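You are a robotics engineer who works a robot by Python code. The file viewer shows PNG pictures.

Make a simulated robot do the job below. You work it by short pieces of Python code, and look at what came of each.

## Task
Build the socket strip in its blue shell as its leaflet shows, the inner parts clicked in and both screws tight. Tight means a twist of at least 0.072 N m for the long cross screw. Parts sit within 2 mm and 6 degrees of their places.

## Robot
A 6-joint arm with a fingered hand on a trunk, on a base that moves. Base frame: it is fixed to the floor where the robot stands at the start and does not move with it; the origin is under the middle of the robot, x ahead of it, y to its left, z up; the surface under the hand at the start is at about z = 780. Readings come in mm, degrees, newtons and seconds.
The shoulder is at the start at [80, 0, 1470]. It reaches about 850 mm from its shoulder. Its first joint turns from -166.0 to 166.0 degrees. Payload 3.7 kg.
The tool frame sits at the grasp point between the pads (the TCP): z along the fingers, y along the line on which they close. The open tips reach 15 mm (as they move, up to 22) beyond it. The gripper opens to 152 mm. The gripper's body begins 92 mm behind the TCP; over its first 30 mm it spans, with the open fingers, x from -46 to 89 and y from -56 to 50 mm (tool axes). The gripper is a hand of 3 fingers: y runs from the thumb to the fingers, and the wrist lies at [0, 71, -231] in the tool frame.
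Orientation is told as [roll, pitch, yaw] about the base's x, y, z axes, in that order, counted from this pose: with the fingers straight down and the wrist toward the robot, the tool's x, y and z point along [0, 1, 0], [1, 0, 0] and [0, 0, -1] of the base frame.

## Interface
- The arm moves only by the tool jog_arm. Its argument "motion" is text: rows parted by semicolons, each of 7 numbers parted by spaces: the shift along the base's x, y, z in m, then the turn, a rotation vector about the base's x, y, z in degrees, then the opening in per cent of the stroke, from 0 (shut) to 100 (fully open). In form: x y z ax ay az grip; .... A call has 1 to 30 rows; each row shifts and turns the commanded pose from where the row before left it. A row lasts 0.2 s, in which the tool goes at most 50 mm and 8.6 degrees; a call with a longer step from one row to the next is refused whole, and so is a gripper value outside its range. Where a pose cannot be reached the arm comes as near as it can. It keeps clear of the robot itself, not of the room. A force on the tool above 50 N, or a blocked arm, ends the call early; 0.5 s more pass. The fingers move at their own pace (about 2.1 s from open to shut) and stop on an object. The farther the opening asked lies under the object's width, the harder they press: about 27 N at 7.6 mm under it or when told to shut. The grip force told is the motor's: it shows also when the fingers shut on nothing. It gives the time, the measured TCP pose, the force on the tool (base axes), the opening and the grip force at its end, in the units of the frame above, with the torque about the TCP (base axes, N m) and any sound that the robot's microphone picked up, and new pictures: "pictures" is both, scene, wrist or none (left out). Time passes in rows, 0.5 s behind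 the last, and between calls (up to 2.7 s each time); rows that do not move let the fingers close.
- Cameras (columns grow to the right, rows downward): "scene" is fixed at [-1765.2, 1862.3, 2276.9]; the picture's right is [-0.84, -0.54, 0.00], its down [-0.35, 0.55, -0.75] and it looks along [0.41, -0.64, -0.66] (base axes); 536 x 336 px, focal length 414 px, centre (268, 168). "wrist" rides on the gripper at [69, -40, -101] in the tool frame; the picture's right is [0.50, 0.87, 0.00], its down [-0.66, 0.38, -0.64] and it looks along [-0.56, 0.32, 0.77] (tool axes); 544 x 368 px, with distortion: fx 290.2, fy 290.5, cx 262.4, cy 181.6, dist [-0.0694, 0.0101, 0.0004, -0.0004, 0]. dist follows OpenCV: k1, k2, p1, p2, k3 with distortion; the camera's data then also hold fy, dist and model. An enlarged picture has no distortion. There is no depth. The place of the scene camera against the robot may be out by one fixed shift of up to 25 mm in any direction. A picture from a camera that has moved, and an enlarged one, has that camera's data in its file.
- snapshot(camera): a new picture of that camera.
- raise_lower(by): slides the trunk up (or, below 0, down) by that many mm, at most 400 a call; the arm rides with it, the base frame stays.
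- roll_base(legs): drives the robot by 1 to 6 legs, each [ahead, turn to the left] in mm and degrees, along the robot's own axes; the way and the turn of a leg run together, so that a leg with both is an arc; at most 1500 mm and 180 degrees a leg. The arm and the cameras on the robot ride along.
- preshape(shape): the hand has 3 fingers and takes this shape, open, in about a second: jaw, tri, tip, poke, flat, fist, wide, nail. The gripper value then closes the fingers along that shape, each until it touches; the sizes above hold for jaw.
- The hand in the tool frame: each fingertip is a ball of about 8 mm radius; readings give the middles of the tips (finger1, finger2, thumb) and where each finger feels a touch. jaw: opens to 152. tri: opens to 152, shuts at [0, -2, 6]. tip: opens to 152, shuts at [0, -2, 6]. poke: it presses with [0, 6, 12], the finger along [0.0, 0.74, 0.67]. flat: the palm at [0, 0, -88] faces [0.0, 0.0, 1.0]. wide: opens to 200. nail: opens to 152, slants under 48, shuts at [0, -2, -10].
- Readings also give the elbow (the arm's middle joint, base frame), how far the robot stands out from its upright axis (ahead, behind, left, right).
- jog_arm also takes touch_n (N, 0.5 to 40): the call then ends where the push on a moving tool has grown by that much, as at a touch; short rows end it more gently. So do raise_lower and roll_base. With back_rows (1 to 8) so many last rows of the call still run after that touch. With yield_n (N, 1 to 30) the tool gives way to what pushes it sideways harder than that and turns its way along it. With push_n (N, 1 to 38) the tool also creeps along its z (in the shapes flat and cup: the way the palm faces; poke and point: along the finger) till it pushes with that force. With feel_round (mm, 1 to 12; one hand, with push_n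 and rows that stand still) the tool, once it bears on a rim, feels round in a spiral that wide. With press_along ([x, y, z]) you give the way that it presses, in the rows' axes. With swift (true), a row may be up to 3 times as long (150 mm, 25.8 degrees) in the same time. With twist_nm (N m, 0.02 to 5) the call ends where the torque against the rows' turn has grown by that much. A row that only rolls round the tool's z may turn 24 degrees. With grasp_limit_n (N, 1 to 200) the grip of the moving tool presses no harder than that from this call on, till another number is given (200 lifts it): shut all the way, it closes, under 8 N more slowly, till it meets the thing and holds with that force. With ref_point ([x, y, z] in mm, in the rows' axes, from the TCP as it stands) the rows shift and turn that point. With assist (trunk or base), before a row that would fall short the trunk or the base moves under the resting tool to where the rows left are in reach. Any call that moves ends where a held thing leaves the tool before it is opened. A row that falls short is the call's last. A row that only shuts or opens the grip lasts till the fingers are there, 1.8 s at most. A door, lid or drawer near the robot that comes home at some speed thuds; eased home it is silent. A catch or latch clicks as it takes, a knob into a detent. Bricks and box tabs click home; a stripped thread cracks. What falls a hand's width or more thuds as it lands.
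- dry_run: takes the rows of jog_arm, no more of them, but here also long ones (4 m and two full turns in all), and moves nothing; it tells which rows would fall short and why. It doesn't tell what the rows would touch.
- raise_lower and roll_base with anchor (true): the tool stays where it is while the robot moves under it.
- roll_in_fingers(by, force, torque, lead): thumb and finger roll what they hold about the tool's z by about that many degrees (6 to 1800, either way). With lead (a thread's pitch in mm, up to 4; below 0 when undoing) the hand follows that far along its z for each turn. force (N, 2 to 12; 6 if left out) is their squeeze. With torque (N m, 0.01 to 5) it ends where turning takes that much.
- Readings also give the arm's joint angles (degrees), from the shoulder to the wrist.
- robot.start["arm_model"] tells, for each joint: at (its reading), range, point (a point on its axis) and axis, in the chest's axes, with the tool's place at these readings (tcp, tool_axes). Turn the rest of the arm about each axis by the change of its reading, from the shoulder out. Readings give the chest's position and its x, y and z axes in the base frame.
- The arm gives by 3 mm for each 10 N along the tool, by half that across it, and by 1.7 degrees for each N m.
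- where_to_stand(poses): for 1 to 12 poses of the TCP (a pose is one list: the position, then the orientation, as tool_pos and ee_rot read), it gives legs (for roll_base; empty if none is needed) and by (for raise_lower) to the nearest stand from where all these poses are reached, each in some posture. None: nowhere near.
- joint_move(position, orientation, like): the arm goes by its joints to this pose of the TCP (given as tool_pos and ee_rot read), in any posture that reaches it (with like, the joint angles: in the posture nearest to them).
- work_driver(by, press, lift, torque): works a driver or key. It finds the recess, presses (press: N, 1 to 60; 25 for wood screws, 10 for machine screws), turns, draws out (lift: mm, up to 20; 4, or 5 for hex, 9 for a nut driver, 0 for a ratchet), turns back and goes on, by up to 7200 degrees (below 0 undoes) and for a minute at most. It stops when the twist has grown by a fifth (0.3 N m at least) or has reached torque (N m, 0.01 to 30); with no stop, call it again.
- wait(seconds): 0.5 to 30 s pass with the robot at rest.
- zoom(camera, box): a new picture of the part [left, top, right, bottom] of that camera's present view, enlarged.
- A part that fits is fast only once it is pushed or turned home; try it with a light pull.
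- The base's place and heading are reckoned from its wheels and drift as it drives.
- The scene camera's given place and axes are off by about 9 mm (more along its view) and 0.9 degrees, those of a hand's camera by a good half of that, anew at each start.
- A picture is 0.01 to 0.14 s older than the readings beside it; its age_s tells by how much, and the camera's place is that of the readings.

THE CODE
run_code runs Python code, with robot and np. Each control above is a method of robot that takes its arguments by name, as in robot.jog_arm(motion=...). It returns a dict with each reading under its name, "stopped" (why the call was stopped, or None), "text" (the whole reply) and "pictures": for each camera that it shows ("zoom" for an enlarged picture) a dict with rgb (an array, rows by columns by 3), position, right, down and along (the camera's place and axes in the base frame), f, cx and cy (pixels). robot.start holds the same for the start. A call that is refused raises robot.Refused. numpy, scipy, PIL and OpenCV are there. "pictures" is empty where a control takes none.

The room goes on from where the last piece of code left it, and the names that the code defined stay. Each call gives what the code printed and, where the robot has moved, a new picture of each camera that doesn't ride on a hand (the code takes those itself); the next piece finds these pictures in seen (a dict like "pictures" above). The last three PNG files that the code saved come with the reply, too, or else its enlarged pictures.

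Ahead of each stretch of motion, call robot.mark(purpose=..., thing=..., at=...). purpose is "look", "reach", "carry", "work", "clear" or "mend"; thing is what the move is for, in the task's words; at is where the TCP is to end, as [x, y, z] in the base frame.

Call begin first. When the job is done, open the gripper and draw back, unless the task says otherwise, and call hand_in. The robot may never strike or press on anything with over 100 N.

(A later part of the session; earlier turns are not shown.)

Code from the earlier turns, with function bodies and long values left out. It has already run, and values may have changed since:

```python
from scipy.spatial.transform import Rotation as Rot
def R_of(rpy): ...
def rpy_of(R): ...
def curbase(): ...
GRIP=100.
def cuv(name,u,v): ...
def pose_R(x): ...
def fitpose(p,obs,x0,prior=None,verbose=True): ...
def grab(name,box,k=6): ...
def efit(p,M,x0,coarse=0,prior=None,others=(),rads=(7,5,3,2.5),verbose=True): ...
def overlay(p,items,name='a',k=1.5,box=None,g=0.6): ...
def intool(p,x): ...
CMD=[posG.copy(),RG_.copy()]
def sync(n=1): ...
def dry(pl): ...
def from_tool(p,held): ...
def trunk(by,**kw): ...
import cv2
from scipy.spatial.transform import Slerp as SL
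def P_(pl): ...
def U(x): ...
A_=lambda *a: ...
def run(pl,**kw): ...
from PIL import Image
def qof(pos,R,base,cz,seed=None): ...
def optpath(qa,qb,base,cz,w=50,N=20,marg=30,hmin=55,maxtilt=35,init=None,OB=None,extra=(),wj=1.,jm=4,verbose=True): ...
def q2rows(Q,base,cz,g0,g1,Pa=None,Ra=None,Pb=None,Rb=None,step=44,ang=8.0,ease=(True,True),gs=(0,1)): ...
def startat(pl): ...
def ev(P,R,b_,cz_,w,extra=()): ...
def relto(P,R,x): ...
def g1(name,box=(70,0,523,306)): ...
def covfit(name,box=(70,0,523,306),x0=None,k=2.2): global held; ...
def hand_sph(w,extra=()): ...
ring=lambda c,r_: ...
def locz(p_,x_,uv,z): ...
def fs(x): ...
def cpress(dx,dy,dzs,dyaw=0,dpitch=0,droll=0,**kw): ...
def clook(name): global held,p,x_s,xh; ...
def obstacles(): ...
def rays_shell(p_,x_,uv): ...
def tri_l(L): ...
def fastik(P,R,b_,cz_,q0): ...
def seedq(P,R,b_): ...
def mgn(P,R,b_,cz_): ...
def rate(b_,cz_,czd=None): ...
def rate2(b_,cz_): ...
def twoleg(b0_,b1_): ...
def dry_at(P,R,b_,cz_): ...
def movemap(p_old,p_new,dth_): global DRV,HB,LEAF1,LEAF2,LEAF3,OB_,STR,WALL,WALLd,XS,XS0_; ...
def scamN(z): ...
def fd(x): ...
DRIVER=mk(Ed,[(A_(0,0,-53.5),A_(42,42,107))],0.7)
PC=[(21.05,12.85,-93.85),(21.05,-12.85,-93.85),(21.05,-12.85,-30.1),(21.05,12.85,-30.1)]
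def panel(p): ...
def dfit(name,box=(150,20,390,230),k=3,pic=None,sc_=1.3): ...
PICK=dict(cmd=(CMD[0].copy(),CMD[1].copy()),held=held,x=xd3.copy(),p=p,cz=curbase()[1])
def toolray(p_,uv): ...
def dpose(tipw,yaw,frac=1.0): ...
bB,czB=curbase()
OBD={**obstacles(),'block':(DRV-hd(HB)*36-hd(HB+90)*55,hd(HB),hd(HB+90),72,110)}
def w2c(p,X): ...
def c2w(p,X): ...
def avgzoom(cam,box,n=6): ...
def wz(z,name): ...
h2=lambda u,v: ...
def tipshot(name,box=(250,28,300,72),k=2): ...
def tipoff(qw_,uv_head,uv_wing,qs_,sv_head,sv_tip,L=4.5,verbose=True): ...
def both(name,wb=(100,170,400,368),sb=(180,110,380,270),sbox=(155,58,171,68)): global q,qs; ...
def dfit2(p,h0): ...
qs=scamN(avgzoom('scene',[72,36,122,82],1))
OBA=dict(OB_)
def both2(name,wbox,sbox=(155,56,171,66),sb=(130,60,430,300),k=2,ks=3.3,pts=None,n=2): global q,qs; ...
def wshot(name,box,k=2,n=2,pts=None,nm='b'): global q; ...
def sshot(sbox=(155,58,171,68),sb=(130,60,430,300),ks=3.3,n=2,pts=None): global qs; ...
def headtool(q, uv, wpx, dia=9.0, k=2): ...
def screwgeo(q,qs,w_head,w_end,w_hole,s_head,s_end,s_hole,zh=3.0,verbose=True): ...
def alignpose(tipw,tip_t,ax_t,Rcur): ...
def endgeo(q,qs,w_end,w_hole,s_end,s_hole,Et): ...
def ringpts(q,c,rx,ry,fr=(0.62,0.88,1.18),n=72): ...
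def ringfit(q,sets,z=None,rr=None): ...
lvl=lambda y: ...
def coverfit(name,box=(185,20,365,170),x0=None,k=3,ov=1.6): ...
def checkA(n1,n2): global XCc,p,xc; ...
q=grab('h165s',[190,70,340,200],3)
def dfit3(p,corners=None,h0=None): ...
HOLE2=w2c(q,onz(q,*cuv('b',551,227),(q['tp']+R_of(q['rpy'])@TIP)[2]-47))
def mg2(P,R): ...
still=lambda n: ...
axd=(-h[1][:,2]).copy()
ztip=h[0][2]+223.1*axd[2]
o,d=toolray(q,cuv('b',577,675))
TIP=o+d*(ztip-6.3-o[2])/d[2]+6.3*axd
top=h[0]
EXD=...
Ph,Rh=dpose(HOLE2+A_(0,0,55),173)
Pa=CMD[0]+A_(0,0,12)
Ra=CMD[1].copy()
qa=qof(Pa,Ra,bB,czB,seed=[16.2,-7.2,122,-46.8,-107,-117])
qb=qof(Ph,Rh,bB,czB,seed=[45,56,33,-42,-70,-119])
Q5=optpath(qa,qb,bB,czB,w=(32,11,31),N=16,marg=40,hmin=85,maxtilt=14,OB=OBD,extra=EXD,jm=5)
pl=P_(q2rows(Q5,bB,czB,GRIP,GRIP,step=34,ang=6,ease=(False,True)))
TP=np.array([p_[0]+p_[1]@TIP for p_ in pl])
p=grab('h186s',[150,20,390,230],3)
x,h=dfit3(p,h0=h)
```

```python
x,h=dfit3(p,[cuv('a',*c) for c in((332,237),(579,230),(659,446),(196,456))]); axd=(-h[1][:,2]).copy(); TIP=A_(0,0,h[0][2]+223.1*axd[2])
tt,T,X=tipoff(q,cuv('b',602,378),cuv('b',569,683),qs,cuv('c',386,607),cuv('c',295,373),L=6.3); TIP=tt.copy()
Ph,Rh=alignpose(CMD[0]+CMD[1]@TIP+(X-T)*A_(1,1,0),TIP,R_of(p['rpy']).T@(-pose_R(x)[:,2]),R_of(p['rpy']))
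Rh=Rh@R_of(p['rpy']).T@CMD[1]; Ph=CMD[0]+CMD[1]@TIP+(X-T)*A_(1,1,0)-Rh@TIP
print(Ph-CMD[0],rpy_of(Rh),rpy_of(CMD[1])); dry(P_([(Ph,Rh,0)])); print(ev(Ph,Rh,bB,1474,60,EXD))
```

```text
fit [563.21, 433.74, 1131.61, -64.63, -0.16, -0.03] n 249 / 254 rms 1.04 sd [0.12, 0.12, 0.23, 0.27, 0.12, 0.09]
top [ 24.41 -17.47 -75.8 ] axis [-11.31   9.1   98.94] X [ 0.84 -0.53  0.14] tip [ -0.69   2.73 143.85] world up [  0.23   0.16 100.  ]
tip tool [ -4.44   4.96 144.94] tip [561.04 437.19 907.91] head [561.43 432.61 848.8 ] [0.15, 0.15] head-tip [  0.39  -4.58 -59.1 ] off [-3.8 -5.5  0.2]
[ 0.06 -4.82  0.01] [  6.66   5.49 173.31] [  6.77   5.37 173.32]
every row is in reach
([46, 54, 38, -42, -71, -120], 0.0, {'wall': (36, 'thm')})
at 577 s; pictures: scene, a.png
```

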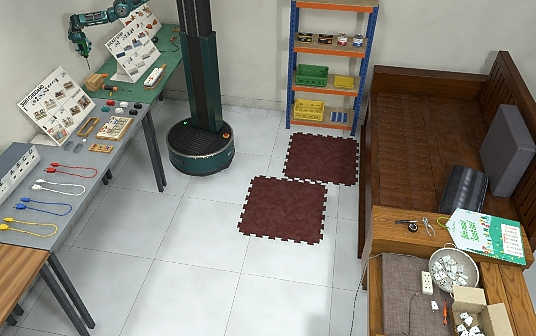

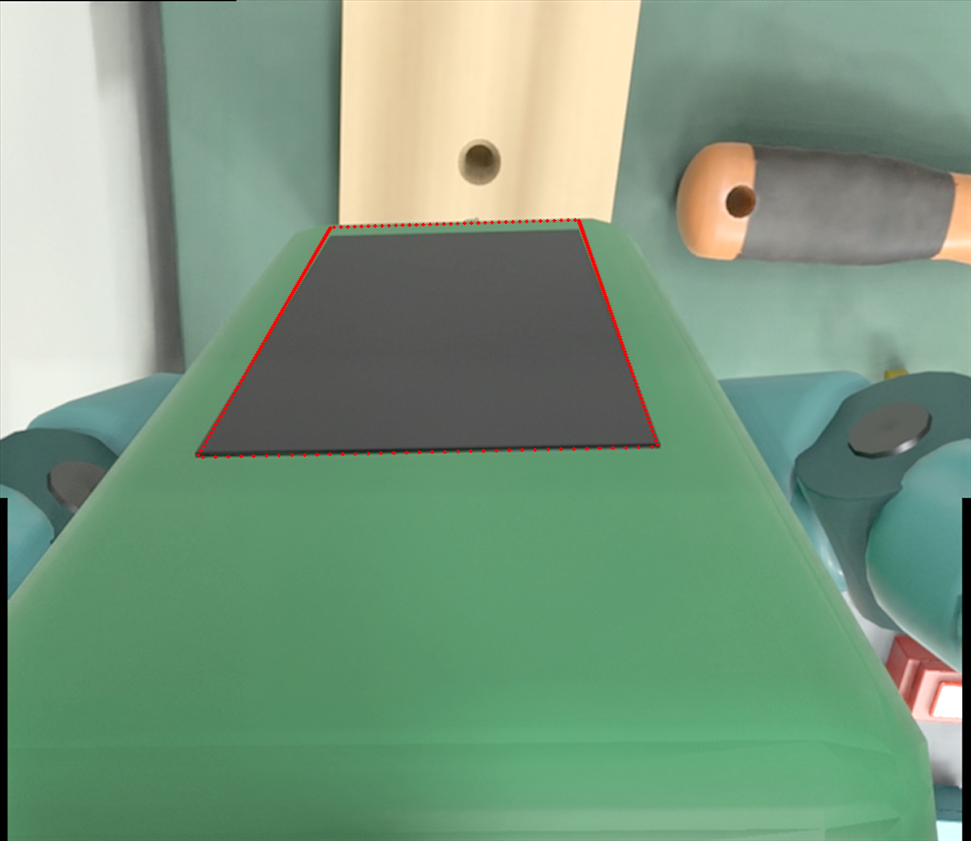

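```python
x0=from_tool(p,(A_(24.3,-17.4,-77.3),h[1])); x=fitpose(p,list(zip(PC,[cuv('a',*c) for c in((332,237),(579,230),(659,446),(196,456))])),x0)
x=U(efit(p,DRIVER,x,rads=(3,2.5))); overlay(p,[(DRIVER,x)],'a',1.3); h=intool(p,x); axd=(-h[1][:,2]).copy(); print(h[0],axd*100,h[0]+222*axd,pose_R(x)[:,2]*100)
TIP=A_(0,0,h[0][2]+223.1*axd[2])
tt,T,X=tipoff(q,cuv('b',602,378),cuv('b',569,683),qs,cuv('c',386,607),cuv('c',295,373),L=6.3); TIP=tt.copy()
_,Rh=alignpose(A_(0,0,0),TIP,axd,R_of(p['rpy'])); Rh=Rh@R_of(p['rpy']).T@CMD[1]; Ph=CMD[0]+CMD[1]@TIP+(X-T)*A_(1,1,0)-Rh@TIP
print(Ph-CMD[0],rpy_of(Rh),rpy_of(CMD[1])); dry(P_([(Ph,Rh,0)])); print(ev(Ph,Rh,bB,1474,60,EXD))
```

```text
pose [563.49, 433.18, 1132.15, -64.67, -0.22, 0.96] rms 0.04 max 0.1
fit [563.57, 432.95, 1132.92, -64.74, -0.1, 0.94] n 254 / 254 rms 0.17 sd [0.09, 0.1, 0.2, 0.25, 0.08, 0.07]
[ 25.3  -18.03 -76.96] [-12.77   9.9   98.69] [ -3.05   3.95 142.12] [ 0.86 -1.4  99.99]
tip tool [ -4.02   4.69 143.21] tip [561.13 436.97 909.69] head [561.53 432.38 850.6 ] [0.15, 0.15] head-tip [  0.4   -4.59 -59.1 ] off [-3.3 -6.1  1.7]
[-0.82 -2.59 -0.27] [  7.51   5.95 173.39] [  6.77   5.37 173.32]
every row is in reach
([45, 55, 34, -43, -71, -119], 0.0, {'wall': (36, 'thm')})
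at 577 s; pictures: scene, a.png
```

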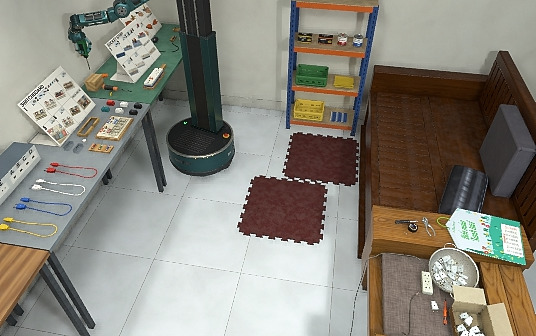

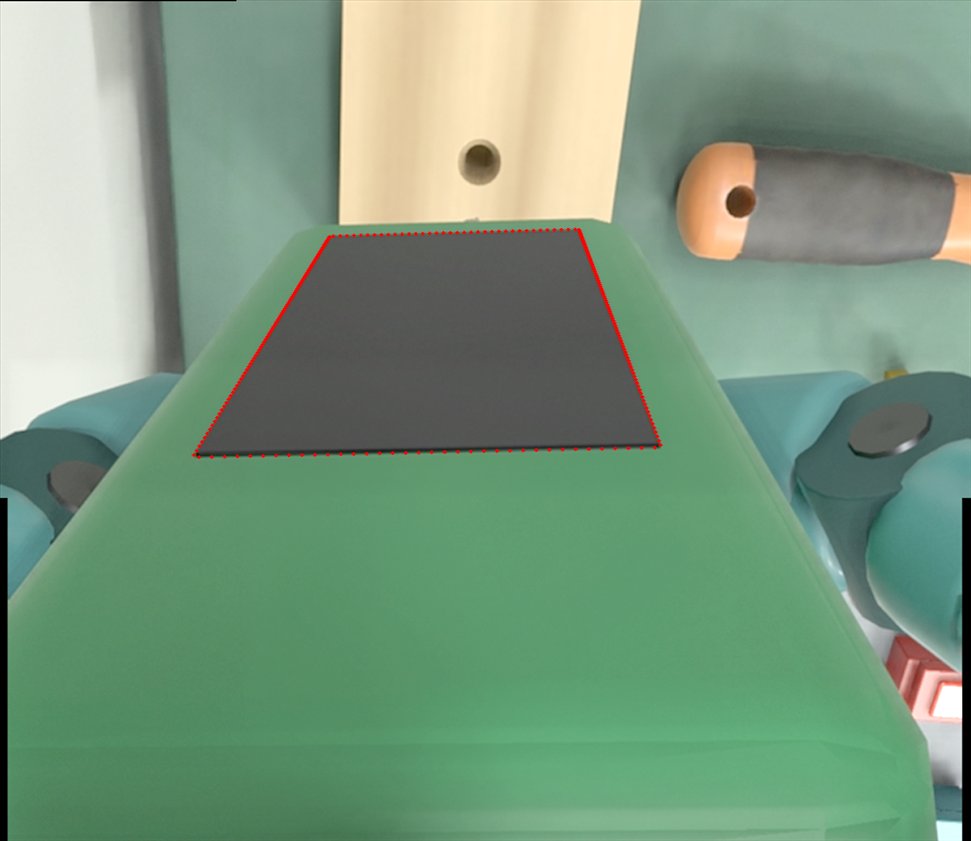

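```python
r=run(P_([((CMD[0]+Ph)/2,SL([0,1],Rot.from_matrix([CMD[1],Rh]))(.5).as_matrix(),0),(Ph,Rh,0)]))
wshot('h188s',(243,36,288,78),n=2); sshot(sbox=(88,58,108,80),sb=(0,0,536,336),ks=2,n=2);
```

```text
{'stopped': None, 'time_s': 578.3, 'tool_pos': [554.1, 447.0, 1051.4], 'ee_rot': [7.5, 5.5, 173.5], 'force': [0.3, -1.1, -3.0], 'ft_torque': [0.08, 0.02, 0.06], 'grip_width': 43.8, 'grip_force': 27.4, 'joint angles': [44.9, 56.3, 0.0, 32.3, -43.1, -70.2, -118.3]}
   fingertips: [[25.0, 14.6, 3.7], [-7.5, 4.3, 0.7], [0.3, -31.4, 4.0]]
   touch: [[23.4, 10.4, 3.7], [-3.2, 1.7, 2.3], [2.9, -27.0, 4.0]]
   joints allow a turn about the tool's z of: [0.0, -40.0]
  reading-cmd vuz [0.24 1.94 1.08]
at 578 s; pictures: scene, b.png, c.png
```

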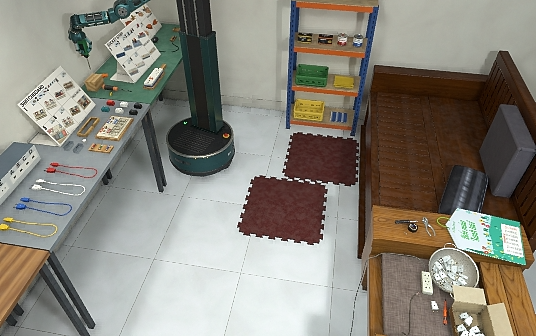

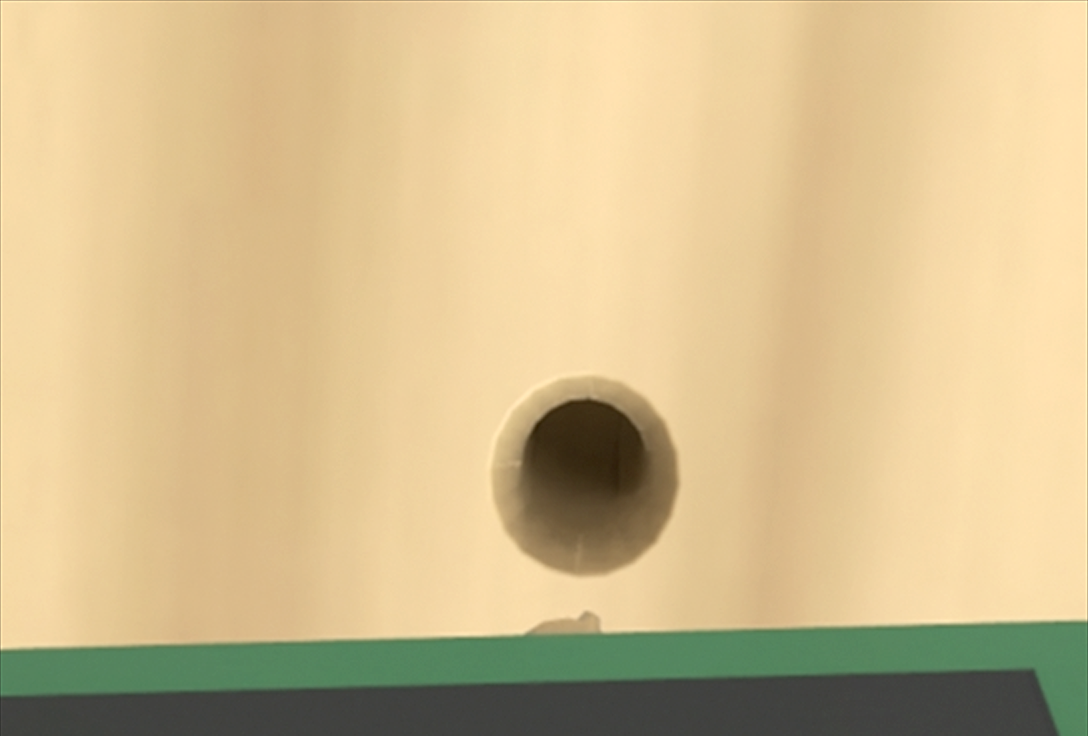

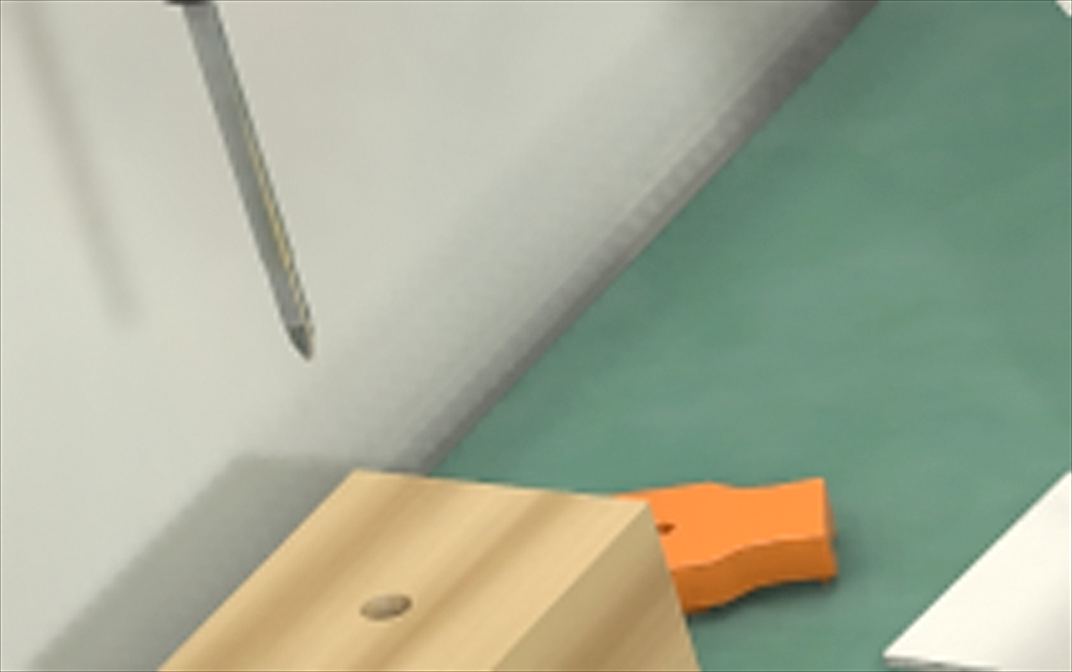

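```python
tt,T,X=tipoff(q,cuv('b',585,475),cuv('b',568,677),qs,cuv('c',386,607),cuv('c',309,360),L=6.3); d=X-T
if np.hypot(d[0],d[1])<1.6:
    r=trunk(float(d[2]-65.3-4.5),touch_n=4.5)
    sshot(sbox=(78,44,118,84),sb=(0,0,536,336),ks=2,n=1)
```

```text
tip tool [ -3.81   4.52 143.21] tip [562.13 431.97 908.27] head [561.5  432.36 848.68] [0.09, 0.09] head-tip [ -0.64   0.39 -59.59] off [-3.9 -5.6  0.2]
{'stopped': 'the force on the tool changed by as much as was asked; the commanded pose is now the measured one', 'time_s': 586.6, 'tool_pos': [554.7, 448.0, 928.1], 'ee_rot': [7.6, 5.7, 173.5], 'force': [0.0, -0.3, -0.7], 'ft_torque': [0.06, 0.04, 0.0], 'grip_width': 42.9, 'grip_force': 27.1, 'joint angles': [44.6, 56.9, 0.0, 31.2, -43.7, -70.1, -117.8]}
   fingertips: [[25.0, 14.6, 3.7], [-7.3, 4.3, 2.6], [0.3, -31.4, 4.0]]
   touch: [[23.2, 10.6, 4.2], [-2.9, 2.0, 2.2], [2.6, -26.3, 3.6]]
   stopped: the force on the tool changed by as much as was asked; the commanded pose is now the measured one
  chest dz -125.0 reading-cmd [1.18 2.64 7.17]
at 587 s; pictures: scene, c.png
```

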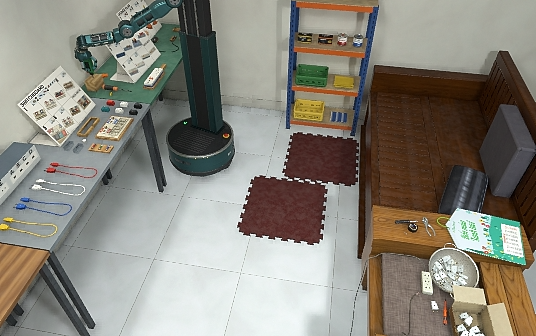

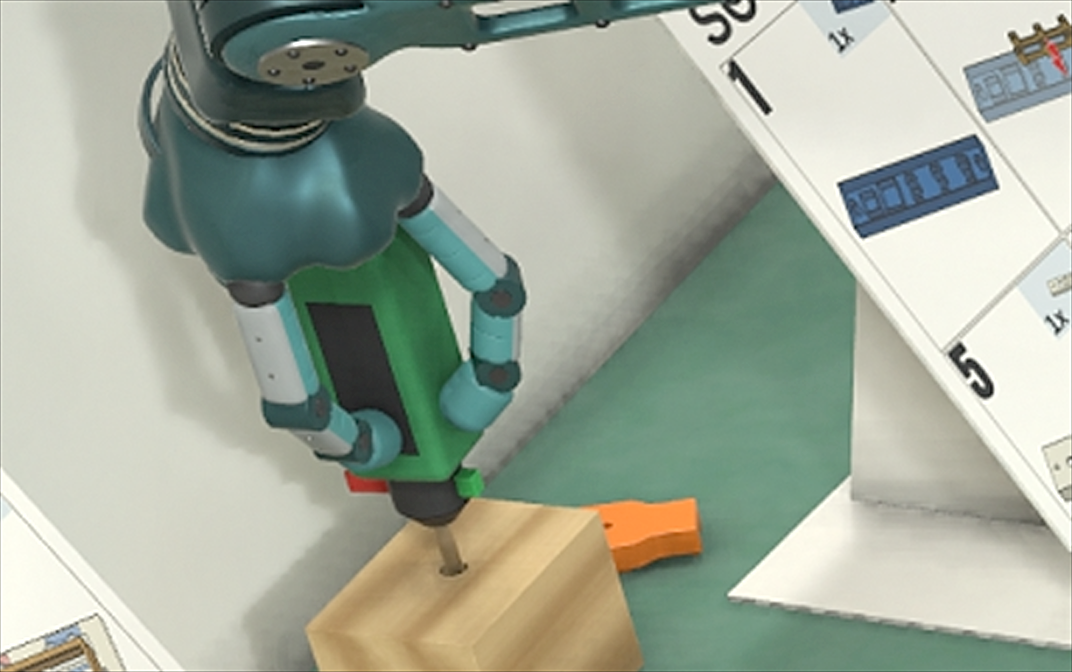

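```python
sync()
robot.mark(purpose='clear',thing='electric screwdriver',at=(CMD[0]+A_(0,0,125)).round(1).tolist())
r=run(P_([(CMD[0].copy(),CMD[1].copy(),82/1.52)]))
if r['grip_width']>74:
    r=trunk(125)
    Pe=A_(440,370,1080); Re=R_of([0,0,170]); print(ev(Pe,Re,bB,czB,120))
    qa=qof(CMD[0],CMD[1],bB,czB,seed=[44.6,56.9,31.2,-43.7,-70.1,-117.8]); qb=qof(Pe,Re,bB,czB,seed=[42,30,85,-38,-100,-128])
    Q6=optpath(qa,qb,bB,czB,w=100,N=8,marg=45,hmin=75,maxtilt=25,OB=OBA)
sshot(sbox=(72,36,122,82),sb=(0,0,536,336),ks=2,n=1);
```

```text
{'stopped': None, 'time_s': 588.0, 'tool_pos': [554.6, 447.7, 927.9], 'ee_rot': [7.7, 5.8, 173.4], 'force': [-0.1, -0.1, 0.6], 'ft_torque': [-0.03, -0.02, -0.02], 'grip_width': 82.6, 'grip_force': 0.1, 'joint angles': [44.6, 57.2, 0.0, 30.5, -43.8, -69.9, -117.5]}
   mean force: [-0.14, 0.31, -0.06]
   fingertips: [[43.4, 24.7, 5.8], [-41.9, 24.5, 6.4], [-0.1, -49.3, 5.8]]
   joints allow a turn about the tool's z of: [0.0, -40.0]
  reading-cmd vuz [ 0.11 -0.74 -0.45]
{'stopped': None, 'time_s': 590.3, 'tool_pos': [554.7, 446.1, 1050.6], 'ee_rot': [7.7, 5.8, 173.4], 'force': [1.0, 0.8, 0.7], 'ft_torque': [-0.02, -0.01, 0.01], 'grip_width': 81.7, 'grip_force': 0.1, 'joint angles': [44.6, 56.8, 0.0, 31.7, -43.6, -70.4, -118.1]}
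   fingertips: [[43.4, 24.7, 5.8], [-41.9, 24.5, 6.4], [0.1, -48.8, 6.1]]
  chest dz 123.6 reading-cmd [-0.4  -2.26 -2.75]
([45, 27, 98, -34, -100, -134], 0.0, {'leaf1': (43, 'th')})
cost 537
  [683, 205, 1053] [8, 6, 173] [45, 56, 32, -44, -70, -118] {'wall': (27, 'thm'), 'drv1': (40, 'f1'), 'drv2': (38, 'f2')}
  [659, 202, 1060] [7, 5, 172] [44, 49, 50, -41, -79, -123] {'drv2': (43, 'f2')}
  [627, 196, 1066] [5, 3, 170] [44, 42, 66, -39, -87, -128] {}
  [589, 186, 1072] [3, 2, 170] [44, 34, 82, -36, -94, -131] {}
  [547, 175, 1080] [0, 0, 170] [45, 27, 98, -34, -100, -134] {}
at 590 s; pictures: scene, c.png
```

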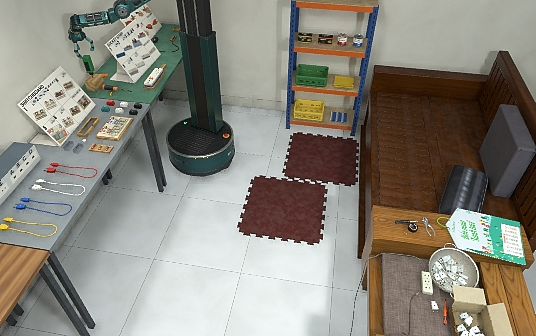

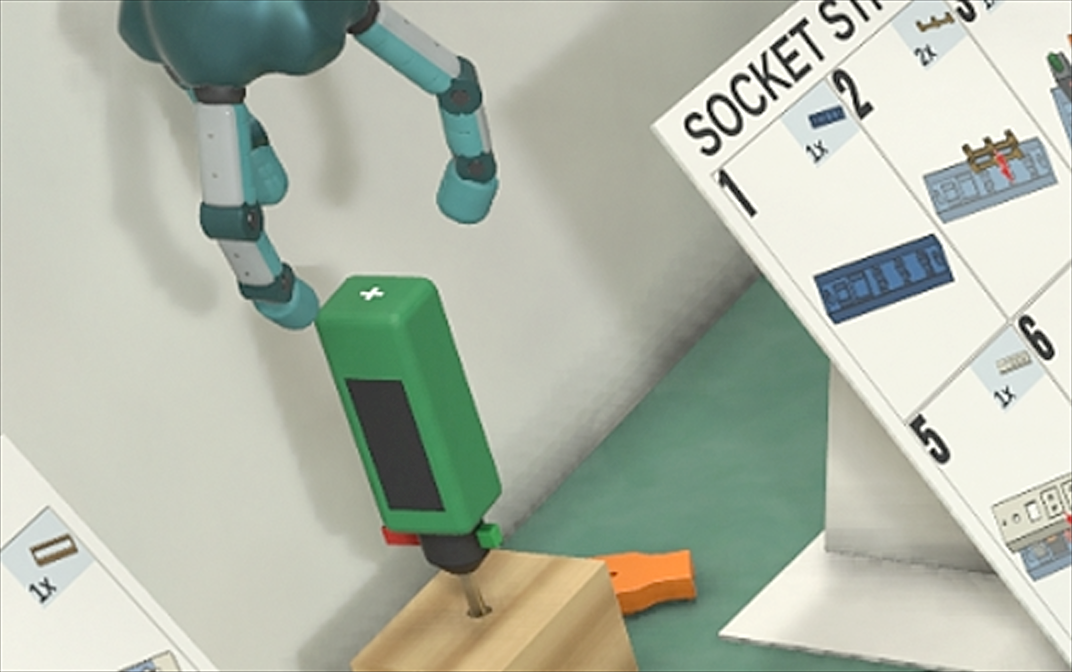

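```python
Pe=A_(415,372,1085); qb=qof(Pe,Re,bB,czB,seed=[42,25,100,-34,-100,-134]); print(ev(Pe,Re,bB,czB,110))
Q6=optpath(qa,qb,bB,czB,w=100,N=8,marg=45,hmin=75,maxtilt=25,OB=OBA,verbose=False)
pl=startat(q2rows(Q6,bB,czB,GRIP,110/1.52,gs=(0.4,1))); t=dry(pl)
robot.mark(purpose='clear',thing='socket strip and screwdriver',at=Pe.tolist())
if t.startswith('every'): r=run(pl)
sshot(sbox=(138,60,178,94),sb=(0,0,536,336),ks=2,n=3)
z=robot.snapshot(camera='wrist')['pictures']['wrist']; Image.fromarray(cv2.resize(z['rgb'],None,fx=2,fy=2,interpolation=cv2.INTER_CUBIC)).save('a.png')
z=avgzoom('scene',[60,0,210,130],1); Image.fromarray(cv2.resize(z['rgb'],None,fx=2,fy=2,interpolation=cv2.INTER_CUBIC)).save('b.png')
```

```text
([42, 26, 102, -36, -104, -134], 0.0, {})
every row is in reach
{'stopped': None, 'time_s': 591.9, 'tool_pos': [414.6, 370.8, 1084.7], 'ee_rot': [0.0, -0.1, 169.9], 'force': [-0.1, 0.1, 0.2], 'ft_torque': [-0.02, 0.03, -0.02], 'grip_width': 107.6, 'grip_force': 0.1, 'joint angles': [41.5, 25.9, 0.0, 102.4, -35.9, -104.1, -134.1]}
   fingertips: [[54.4, 30.8, 6.5], [-53.7, 31.1, 6.8], [1.1, -62.9, 5.9]]
   joints allow a turn about the tool's z of: [20.0, -40.0]
  reading-cmd vuz [-0.83 -0.96 -0.3 ]
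at 592 s; pictures: scene, c.png, a.png, b.png
```

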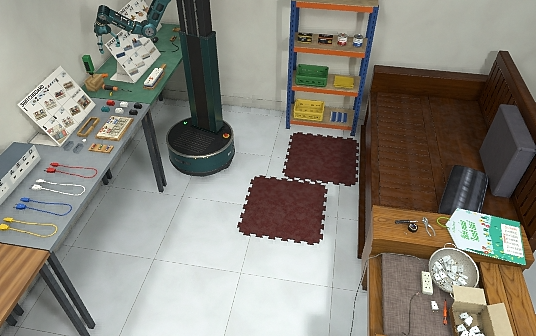

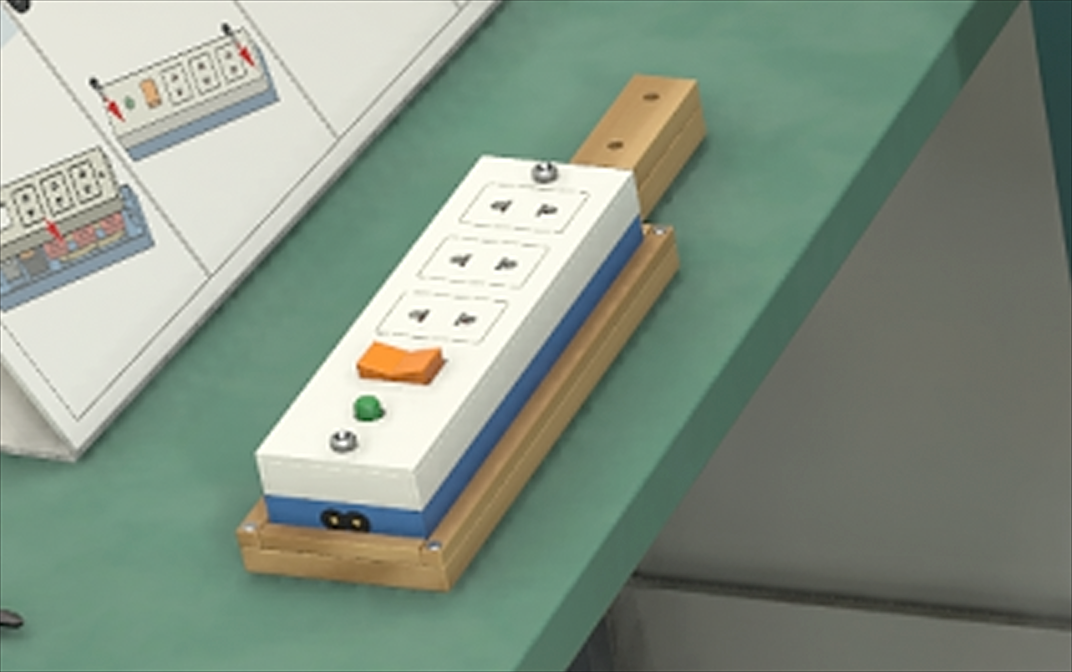

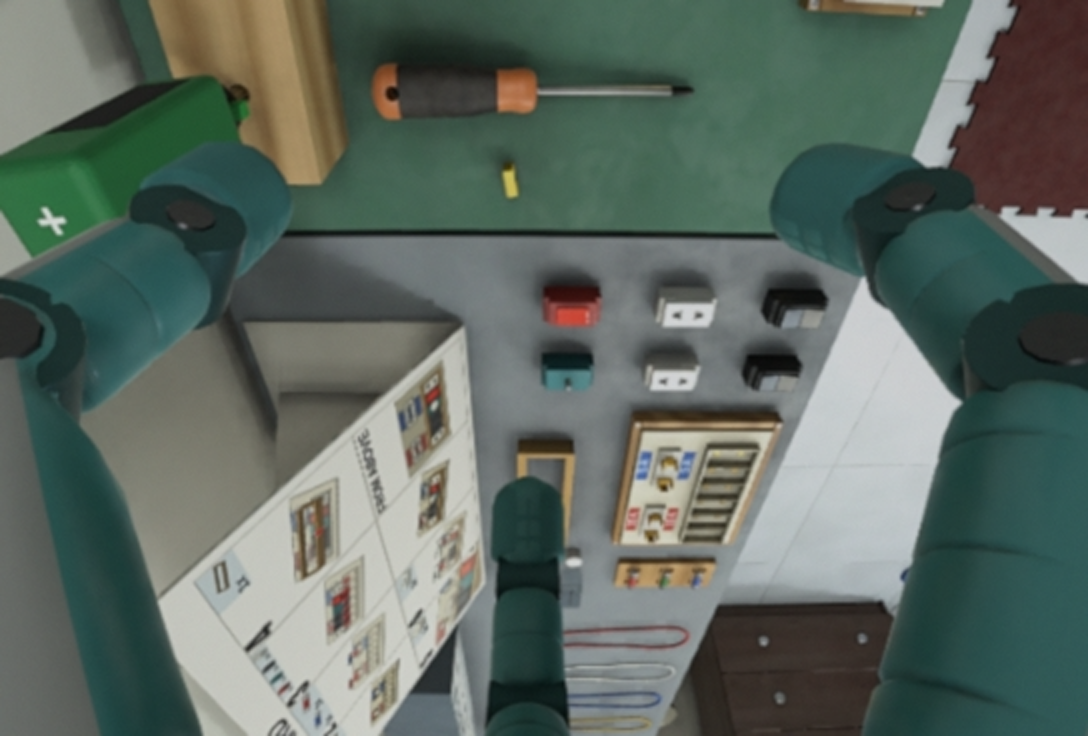

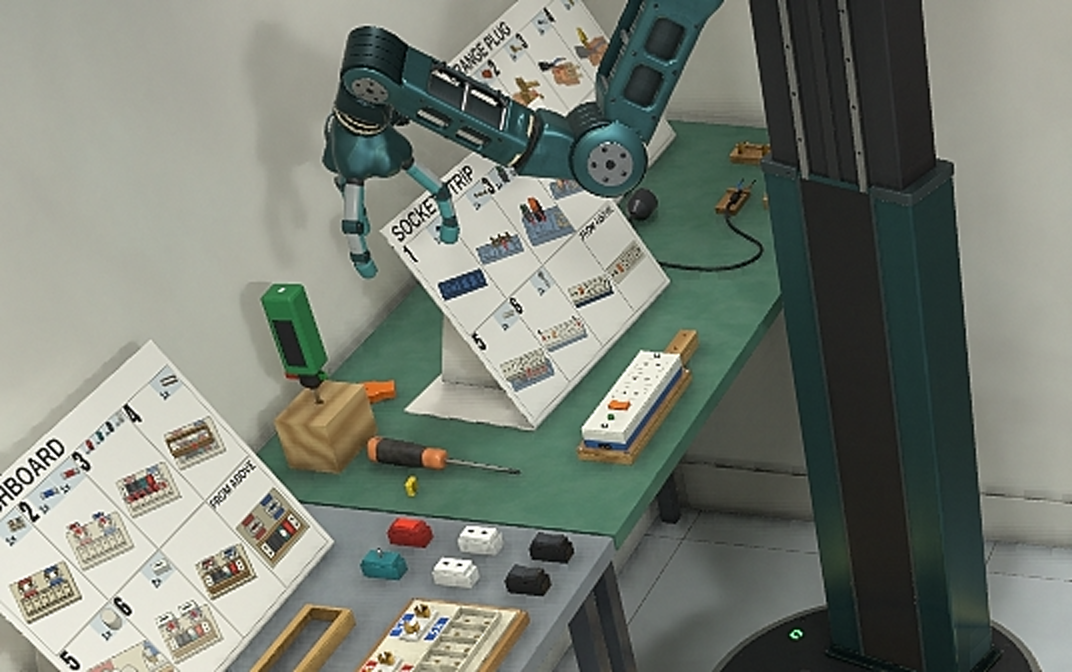

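```python
a=robot.start['pictures']['scene']['rgb'] if 'scene' in robot.start.get('pictures',{}) else None
b=robot.snapshot(camera='scene')['pictures']['scene']['rgb']
if a is not None:
    f=lambda im:cv2.resize(im[0:250,0:240],None,fx=3,fy=3,interpolation=cv2.INTER_CUBIC)
    Image.fromarray(np.hstack([f(a),f(b)])).save('a.png')
else: print(robot.start.keys())
```

```text
at 592 s; pictures: a.png
```

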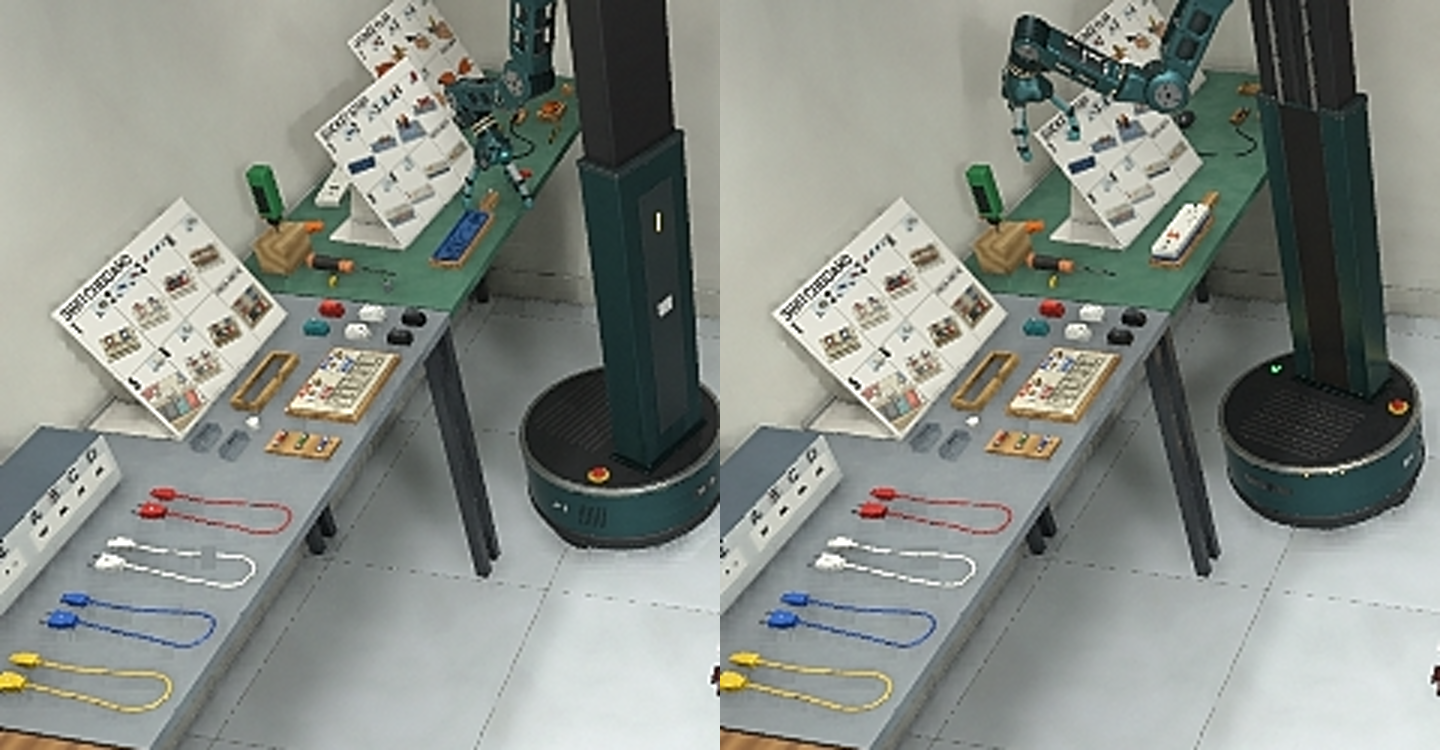

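Request:
hand_in()

```text
Handed in.
```

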